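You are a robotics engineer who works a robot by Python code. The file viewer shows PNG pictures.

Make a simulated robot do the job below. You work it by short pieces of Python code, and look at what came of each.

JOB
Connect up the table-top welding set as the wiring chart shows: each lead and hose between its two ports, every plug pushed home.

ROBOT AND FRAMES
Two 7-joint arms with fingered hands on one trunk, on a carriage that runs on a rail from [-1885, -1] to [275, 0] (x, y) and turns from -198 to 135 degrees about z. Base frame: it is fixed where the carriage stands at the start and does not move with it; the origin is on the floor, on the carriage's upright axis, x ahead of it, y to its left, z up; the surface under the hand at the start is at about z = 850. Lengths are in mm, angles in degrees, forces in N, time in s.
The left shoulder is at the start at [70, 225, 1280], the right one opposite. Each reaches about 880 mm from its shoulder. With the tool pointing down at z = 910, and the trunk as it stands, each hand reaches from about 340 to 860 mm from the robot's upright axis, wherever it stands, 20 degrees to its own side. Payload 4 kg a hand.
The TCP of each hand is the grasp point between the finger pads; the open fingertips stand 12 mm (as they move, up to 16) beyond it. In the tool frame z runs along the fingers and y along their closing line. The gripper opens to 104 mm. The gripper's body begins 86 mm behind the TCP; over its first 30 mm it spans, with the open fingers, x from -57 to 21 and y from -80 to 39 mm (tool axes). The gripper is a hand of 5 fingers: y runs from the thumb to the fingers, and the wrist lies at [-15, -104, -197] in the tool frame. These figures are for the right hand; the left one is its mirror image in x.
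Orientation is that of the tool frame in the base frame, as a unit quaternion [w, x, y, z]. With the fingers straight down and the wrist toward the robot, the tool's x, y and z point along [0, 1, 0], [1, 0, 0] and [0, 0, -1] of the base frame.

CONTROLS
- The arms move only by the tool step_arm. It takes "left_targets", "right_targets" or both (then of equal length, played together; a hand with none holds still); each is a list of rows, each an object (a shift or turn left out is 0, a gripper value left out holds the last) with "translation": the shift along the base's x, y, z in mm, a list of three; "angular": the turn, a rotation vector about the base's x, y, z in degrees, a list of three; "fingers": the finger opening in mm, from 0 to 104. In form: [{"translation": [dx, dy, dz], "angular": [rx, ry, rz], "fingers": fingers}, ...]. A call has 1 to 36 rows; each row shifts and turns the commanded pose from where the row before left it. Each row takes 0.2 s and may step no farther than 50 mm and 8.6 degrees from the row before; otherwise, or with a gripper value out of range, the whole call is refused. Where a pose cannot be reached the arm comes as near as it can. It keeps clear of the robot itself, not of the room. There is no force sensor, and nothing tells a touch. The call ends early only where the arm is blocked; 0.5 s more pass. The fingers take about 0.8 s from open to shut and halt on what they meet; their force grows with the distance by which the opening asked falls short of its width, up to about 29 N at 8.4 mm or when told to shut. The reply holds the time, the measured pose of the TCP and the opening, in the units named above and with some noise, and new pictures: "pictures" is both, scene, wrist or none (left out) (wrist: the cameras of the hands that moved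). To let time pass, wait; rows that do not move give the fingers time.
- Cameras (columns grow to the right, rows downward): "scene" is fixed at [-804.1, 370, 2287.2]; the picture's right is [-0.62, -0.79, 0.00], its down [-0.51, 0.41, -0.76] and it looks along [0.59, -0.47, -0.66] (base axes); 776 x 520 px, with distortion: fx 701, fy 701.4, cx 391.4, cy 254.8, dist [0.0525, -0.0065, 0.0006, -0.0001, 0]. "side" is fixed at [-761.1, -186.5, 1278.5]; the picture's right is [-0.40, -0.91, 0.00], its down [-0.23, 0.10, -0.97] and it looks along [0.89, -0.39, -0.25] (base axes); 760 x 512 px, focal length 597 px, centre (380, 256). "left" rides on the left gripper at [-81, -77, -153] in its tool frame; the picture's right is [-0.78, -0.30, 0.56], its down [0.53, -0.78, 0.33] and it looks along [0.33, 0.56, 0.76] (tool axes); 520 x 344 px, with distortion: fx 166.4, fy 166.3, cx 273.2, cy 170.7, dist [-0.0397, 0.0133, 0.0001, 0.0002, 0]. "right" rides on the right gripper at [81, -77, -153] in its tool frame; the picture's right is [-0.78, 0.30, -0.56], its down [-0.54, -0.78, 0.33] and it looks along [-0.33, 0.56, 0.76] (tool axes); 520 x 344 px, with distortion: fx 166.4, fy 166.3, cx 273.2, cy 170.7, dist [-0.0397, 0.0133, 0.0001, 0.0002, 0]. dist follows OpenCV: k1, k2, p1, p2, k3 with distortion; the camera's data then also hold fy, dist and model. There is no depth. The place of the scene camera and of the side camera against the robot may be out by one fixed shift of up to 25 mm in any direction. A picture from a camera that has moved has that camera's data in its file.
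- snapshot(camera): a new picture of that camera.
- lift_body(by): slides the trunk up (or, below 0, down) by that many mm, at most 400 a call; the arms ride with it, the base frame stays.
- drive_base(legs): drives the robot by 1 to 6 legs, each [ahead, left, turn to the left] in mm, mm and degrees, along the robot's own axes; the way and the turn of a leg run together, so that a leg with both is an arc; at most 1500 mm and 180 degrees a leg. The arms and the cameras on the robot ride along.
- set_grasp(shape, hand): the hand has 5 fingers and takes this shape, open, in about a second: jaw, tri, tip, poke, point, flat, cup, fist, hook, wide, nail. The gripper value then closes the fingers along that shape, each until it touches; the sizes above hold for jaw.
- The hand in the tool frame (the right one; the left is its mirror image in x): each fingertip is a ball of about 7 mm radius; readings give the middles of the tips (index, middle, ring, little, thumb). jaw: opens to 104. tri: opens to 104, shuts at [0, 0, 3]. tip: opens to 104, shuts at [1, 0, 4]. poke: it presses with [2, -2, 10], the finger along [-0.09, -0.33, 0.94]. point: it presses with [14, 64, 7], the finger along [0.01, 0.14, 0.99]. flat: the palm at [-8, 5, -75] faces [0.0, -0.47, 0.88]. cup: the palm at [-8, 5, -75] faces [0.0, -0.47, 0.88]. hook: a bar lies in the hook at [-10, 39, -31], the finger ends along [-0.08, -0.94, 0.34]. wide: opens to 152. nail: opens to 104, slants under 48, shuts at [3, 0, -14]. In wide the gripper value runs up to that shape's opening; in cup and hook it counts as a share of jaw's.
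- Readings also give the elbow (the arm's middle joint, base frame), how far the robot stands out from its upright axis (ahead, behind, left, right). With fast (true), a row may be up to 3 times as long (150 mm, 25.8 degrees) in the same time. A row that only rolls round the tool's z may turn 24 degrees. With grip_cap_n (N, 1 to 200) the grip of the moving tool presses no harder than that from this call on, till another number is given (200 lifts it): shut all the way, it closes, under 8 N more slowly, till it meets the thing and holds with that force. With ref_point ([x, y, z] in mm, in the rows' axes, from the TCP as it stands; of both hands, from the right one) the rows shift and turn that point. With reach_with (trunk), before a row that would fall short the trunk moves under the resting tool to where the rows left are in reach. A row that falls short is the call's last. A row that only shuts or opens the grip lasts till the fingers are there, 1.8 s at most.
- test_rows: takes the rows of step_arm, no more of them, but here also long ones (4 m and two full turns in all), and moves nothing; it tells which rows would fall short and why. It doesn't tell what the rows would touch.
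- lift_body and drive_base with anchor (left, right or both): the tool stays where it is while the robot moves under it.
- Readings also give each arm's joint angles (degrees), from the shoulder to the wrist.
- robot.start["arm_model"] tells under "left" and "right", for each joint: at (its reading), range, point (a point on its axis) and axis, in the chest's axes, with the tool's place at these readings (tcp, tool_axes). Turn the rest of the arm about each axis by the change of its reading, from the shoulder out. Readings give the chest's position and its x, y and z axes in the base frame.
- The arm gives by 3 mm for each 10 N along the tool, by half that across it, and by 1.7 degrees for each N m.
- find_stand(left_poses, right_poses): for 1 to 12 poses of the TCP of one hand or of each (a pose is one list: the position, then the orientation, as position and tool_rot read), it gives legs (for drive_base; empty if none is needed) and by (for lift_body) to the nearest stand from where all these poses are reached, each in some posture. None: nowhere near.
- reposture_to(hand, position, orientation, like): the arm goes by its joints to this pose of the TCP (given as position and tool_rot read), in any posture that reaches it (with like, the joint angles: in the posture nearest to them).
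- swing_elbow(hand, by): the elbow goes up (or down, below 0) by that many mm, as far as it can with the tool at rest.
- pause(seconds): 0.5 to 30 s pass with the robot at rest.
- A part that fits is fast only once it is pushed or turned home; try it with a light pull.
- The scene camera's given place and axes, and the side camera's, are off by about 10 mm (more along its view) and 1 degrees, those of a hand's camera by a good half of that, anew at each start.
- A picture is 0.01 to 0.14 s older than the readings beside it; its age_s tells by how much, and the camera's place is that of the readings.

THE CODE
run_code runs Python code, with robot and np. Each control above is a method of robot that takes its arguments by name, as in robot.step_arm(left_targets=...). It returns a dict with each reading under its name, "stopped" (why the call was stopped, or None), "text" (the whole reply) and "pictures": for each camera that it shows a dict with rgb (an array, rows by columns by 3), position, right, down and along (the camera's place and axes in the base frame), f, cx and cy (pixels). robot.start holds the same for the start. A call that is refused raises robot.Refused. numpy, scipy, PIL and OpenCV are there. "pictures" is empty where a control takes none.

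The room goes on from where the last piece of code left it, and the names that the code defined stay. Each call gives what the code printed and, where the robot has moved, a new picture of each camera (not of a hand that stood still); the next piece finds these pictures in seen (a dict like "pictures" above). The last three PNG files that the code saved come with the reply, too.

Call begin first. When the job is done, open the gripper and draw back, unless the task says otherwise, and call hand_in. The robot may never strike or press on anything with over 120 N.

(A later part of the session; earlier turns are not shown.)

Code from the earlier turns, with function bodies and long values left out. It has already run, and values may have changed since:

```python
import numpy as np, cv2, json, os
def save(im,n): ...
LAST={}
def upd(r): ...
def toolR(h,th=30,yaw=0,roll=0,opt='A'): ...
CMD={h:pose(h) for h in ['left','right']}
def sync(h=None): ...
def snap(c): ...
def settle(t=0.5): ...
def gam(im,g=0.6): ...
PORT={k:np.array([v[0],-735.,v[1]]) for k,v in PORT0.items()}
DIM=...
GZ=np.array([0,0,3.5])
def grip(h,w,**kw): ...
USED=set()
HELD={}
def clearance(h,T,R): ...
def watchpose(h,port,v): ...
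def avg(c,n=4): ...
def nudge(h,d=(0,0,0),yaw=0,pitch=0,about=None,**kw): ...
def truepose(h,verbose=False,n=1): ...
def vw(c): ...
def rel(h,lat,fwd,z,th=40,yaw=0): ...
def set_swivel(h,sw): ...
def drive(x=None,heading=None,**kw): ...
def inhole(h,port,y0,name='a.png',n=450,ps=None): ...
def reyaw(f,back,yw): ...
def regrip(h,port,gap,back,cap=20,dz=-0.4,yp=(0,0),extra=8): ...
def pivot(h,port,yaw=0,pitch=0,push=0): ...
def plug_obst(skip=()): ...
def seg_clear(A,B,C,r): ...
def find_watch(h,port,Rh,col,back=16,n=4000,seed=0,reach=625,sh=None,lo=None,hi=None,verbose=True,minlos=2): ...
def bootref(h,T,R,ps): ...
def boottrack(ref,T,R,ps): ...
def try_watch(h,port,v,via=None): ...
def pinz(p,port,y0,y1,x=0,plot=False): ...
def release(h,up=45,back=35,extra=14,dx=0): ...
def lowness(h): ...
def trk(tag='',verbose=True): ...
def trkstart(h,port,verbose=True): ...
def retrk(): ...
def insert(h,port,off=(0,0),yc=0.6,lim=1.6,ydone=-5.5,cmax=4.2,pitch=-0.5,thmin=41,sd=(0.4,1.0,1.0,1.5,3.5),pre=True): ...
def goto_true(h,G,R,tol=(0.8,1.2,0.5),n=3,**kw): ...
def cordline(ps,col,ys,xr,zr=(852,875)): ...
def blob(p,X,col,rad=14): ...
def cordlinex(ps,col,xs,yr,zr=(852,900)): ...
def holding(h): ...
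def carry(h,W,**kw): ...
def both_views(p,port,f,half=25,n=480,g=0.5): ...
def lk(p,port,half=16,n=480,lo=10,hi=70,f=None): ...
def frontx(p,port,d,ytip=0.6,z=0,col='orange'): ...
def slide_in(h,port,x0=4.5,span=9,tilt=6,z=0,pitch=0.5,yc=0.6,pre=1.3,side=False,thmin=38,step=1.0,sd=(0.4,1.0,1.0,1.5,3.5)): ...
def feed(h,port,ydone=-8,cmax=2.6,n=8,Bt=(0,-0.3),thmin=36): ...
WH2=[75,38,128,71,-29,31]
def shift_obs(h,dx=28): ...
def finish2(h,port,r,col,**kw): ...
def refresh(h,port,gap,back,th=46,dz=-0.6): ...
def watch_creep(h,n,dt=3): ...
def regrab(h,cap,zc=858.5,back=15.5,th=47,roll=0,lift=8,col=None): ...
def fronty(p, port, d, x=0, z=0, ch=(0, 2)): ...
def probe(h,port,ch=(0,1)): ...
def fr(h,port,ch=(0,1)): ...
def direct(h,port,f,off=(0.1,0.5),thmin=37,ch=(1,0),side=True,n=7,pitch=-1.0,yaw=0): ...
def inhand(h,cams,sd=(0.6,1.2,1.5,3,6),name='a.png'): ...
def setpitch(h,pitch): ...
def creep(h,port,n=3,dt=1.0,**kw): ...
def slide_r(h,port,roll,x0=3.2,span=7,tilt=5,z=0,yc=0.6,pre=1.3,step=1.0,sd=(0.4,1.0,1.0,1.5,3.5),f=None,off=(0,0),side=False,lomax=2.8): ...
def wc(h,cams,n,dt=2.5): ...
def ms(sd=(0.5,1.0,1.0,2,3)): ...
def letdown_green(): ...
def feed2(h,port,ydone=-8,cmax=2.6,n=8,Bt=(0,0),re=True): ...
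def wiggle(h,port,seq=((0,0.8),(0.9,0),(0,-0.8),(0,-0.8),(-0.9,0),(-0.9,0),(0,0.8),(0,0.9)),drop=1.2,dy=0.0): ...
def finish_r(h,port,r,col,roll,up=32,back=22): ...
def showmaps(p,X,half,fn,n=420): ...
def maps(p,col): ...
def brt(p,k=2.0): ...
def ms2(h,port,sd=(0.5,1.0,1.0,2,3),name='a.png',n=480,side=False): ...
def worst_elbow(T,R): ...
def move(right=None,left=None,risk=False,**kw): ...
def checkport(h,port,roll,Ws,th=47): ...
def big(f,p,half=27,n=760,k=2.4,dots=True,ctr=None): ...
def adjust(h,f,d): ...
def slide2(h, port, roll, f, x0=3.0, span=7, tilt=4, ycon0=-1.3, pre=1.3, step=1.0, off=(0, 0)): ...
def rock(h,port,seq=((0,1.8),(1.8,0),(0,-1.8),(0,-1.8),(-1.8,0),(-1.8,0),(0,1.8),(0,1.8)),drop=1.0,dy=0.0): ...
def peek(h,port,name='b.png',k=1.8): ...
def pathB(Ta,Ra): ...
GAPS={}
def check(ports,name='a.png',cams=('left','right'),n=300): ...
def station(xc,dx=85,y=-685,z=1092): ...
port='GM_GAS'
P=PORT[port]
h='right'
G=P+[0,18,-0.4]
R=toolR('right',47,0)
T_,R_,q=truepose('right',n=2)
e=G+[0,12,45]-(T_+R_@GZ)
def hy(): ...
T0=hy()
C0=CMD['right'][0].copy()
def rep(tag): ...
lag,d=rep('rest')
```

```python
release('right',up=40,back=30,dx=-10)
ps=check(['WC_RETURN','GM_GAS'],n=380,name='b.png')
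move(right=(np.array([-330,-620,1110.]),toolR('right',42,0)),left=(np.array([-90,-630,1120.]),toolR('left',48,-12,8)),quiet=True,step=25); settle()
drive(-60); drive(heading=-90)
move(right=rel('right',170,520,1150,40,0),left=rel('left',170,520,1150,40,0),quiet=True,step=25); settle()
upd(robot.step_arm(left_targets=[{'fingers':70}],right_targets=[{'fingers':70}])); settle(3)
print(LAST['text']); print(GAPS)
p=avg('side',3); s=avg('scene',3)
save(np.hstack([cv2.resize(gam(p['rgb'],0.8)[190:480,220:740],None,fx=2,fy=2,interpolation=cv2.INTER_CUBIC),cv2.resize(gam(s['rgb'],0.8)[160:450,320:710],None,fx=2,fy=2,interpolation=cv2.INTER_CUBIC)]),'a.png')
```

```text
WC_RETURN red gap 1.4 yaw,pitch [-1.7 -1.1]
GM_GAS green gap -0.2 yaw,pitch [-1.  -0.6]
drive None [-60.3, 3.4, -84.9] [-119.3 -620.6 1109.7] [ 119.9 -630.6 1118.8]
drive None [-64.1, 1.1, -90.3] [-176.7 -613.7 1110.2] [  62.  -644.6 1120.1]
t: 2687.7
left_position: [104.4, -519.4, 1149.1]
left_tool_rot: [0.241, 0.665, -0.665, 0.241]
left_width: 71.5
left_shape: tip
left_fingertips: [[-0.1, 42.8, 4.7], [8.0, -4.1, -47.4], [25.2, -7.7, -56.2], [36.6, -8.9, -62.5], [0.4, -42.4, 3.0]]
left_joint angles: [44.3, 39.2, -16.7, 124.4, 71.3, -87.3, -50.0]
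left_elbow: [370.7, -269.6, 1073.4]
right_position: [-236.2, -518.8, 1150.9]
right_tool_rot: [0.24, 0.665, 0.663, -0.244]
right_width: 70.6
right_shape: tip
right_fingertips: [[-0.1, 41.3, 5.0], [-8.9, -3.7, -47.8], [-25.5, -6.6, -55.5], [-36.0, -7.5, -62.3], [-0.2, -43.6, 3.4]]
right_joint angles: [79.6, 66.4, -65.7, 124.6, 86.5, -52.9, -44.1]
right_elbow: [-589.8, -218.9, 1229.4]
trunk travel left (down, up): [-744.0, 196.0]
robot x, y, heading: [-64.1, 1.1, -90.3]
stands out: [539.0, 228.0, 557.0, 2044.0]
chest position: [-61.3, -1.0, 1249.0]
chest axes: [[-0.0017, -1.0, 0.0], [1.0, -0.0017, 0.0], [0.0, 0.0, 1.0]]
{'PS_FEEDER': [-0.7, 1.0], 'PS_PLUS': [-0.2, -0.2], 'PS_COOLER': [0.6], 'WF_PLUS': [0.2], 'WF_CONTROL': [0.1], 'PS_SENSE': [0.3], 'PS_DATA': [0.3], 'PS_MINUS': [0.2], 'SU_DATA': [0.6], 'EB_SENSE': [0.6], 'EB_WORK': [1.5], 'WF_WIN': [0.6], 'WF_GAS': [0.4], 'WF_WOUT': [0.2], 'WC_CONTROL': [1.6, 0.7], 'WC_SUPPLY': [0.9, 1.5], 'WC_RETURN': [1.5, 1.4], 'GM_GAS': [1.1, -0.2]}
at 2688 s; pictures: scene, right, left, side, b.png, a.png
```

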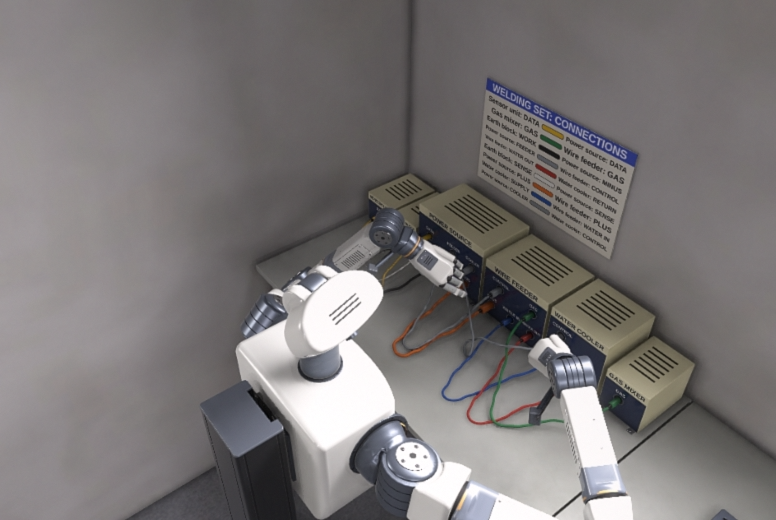

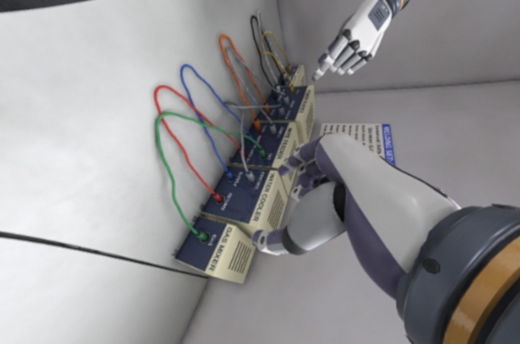

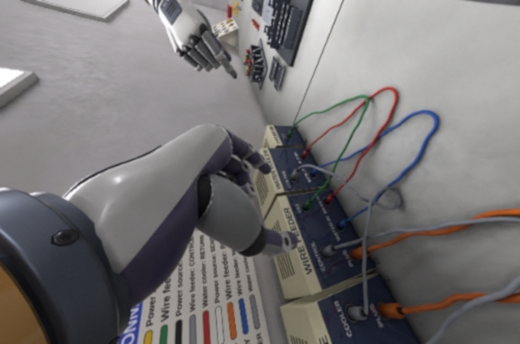

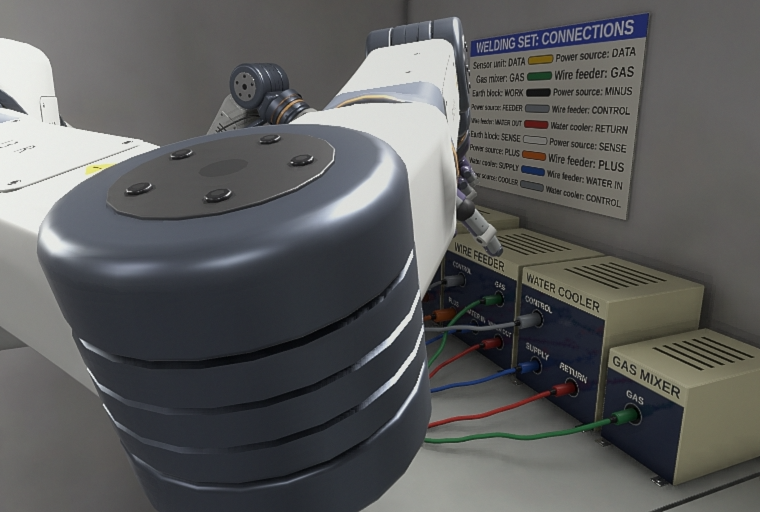

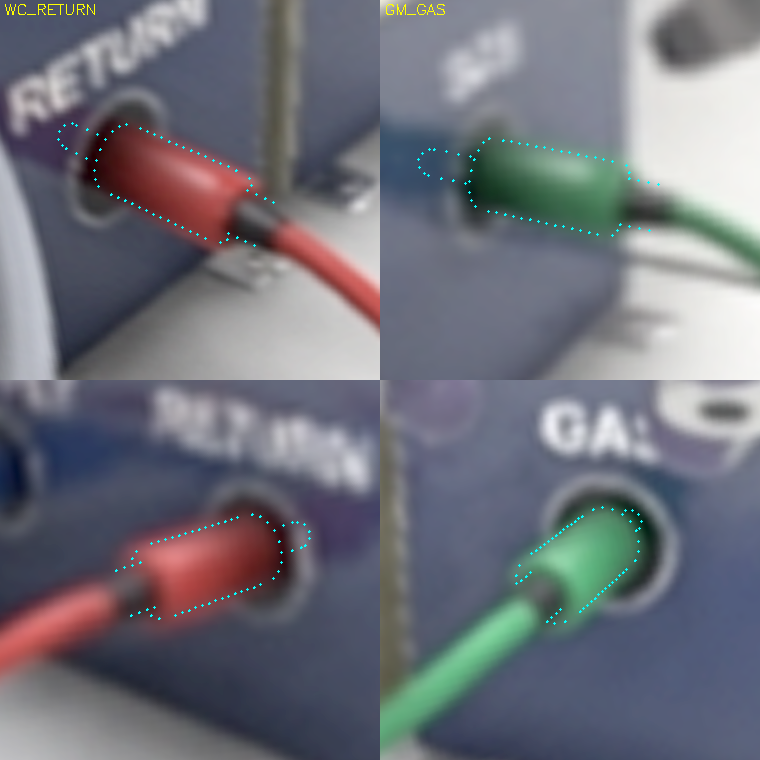

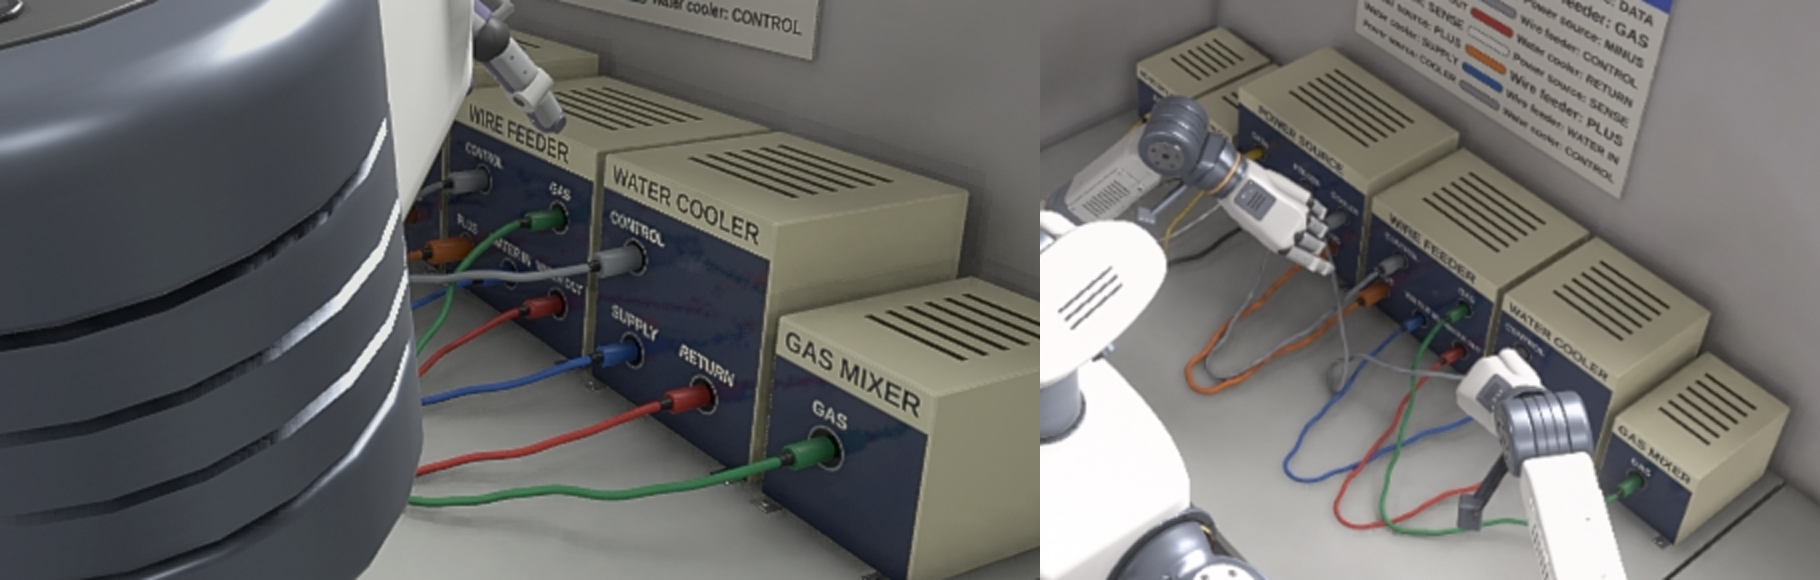

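```python
s0=robot.start['pictures']['scene']['rgb']; s1=snap('scene')['rgb']
save(np.hstack([gam(s0,0.8),gam(s1,0.8)]),'a.png')
save(cv2.resize(gam(avg('side',3)['rgb'],0.8)[5:230,455:665],None,fx=3.5,fy=3.5,interpolation=cv2.INTER_CUBIC),'b.png')
print(sorted(USED), len(USED))
```

```text
['EB_SENSE', 'EB_WORK', 'GM_GAS', 'PS_COOLER', 'PS_DATA', 'PS_FEEDER', 'PS_MINUS', 'PS_PLUS', 'PS_SENSE', 'SU_DATA', 'WC_CONTROL', 'WC_RETURN', 'WC_SUPPLY', 'WF_CONTROL', 'WF_GAS', 'WF_PLUS', 'WF_WIN', 'WF_WOUT'] 18
at 2688 s; pictures: a.png, b.png
```

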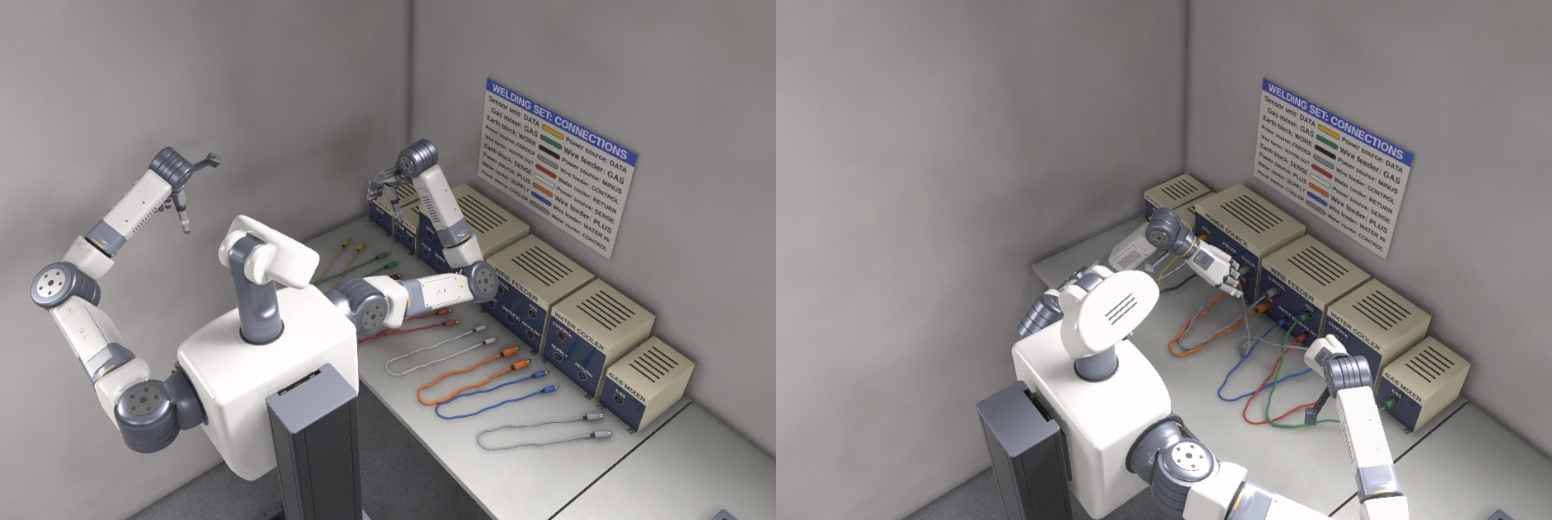

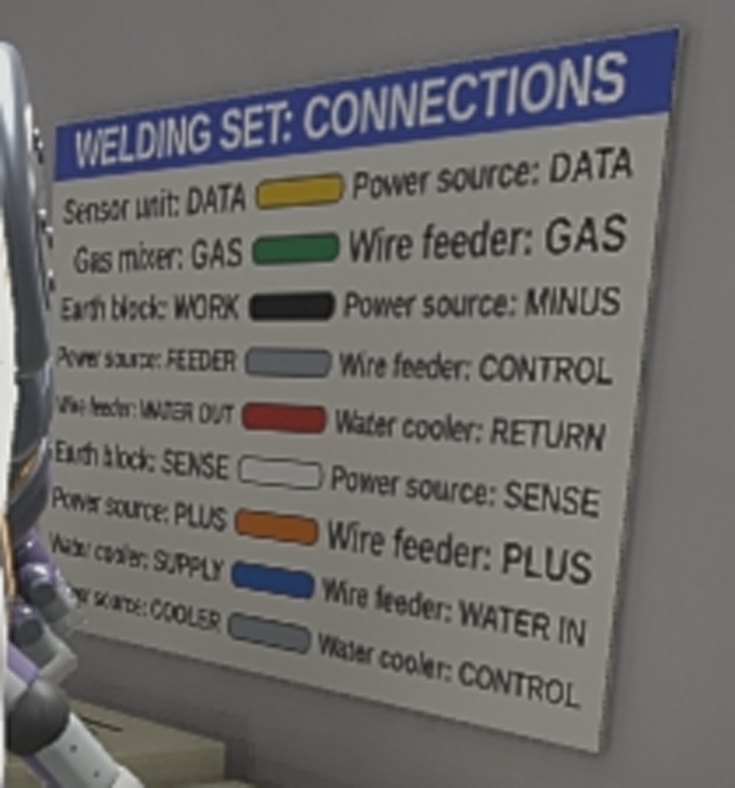

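Request:
hand_in()

```text
Handed in.
```

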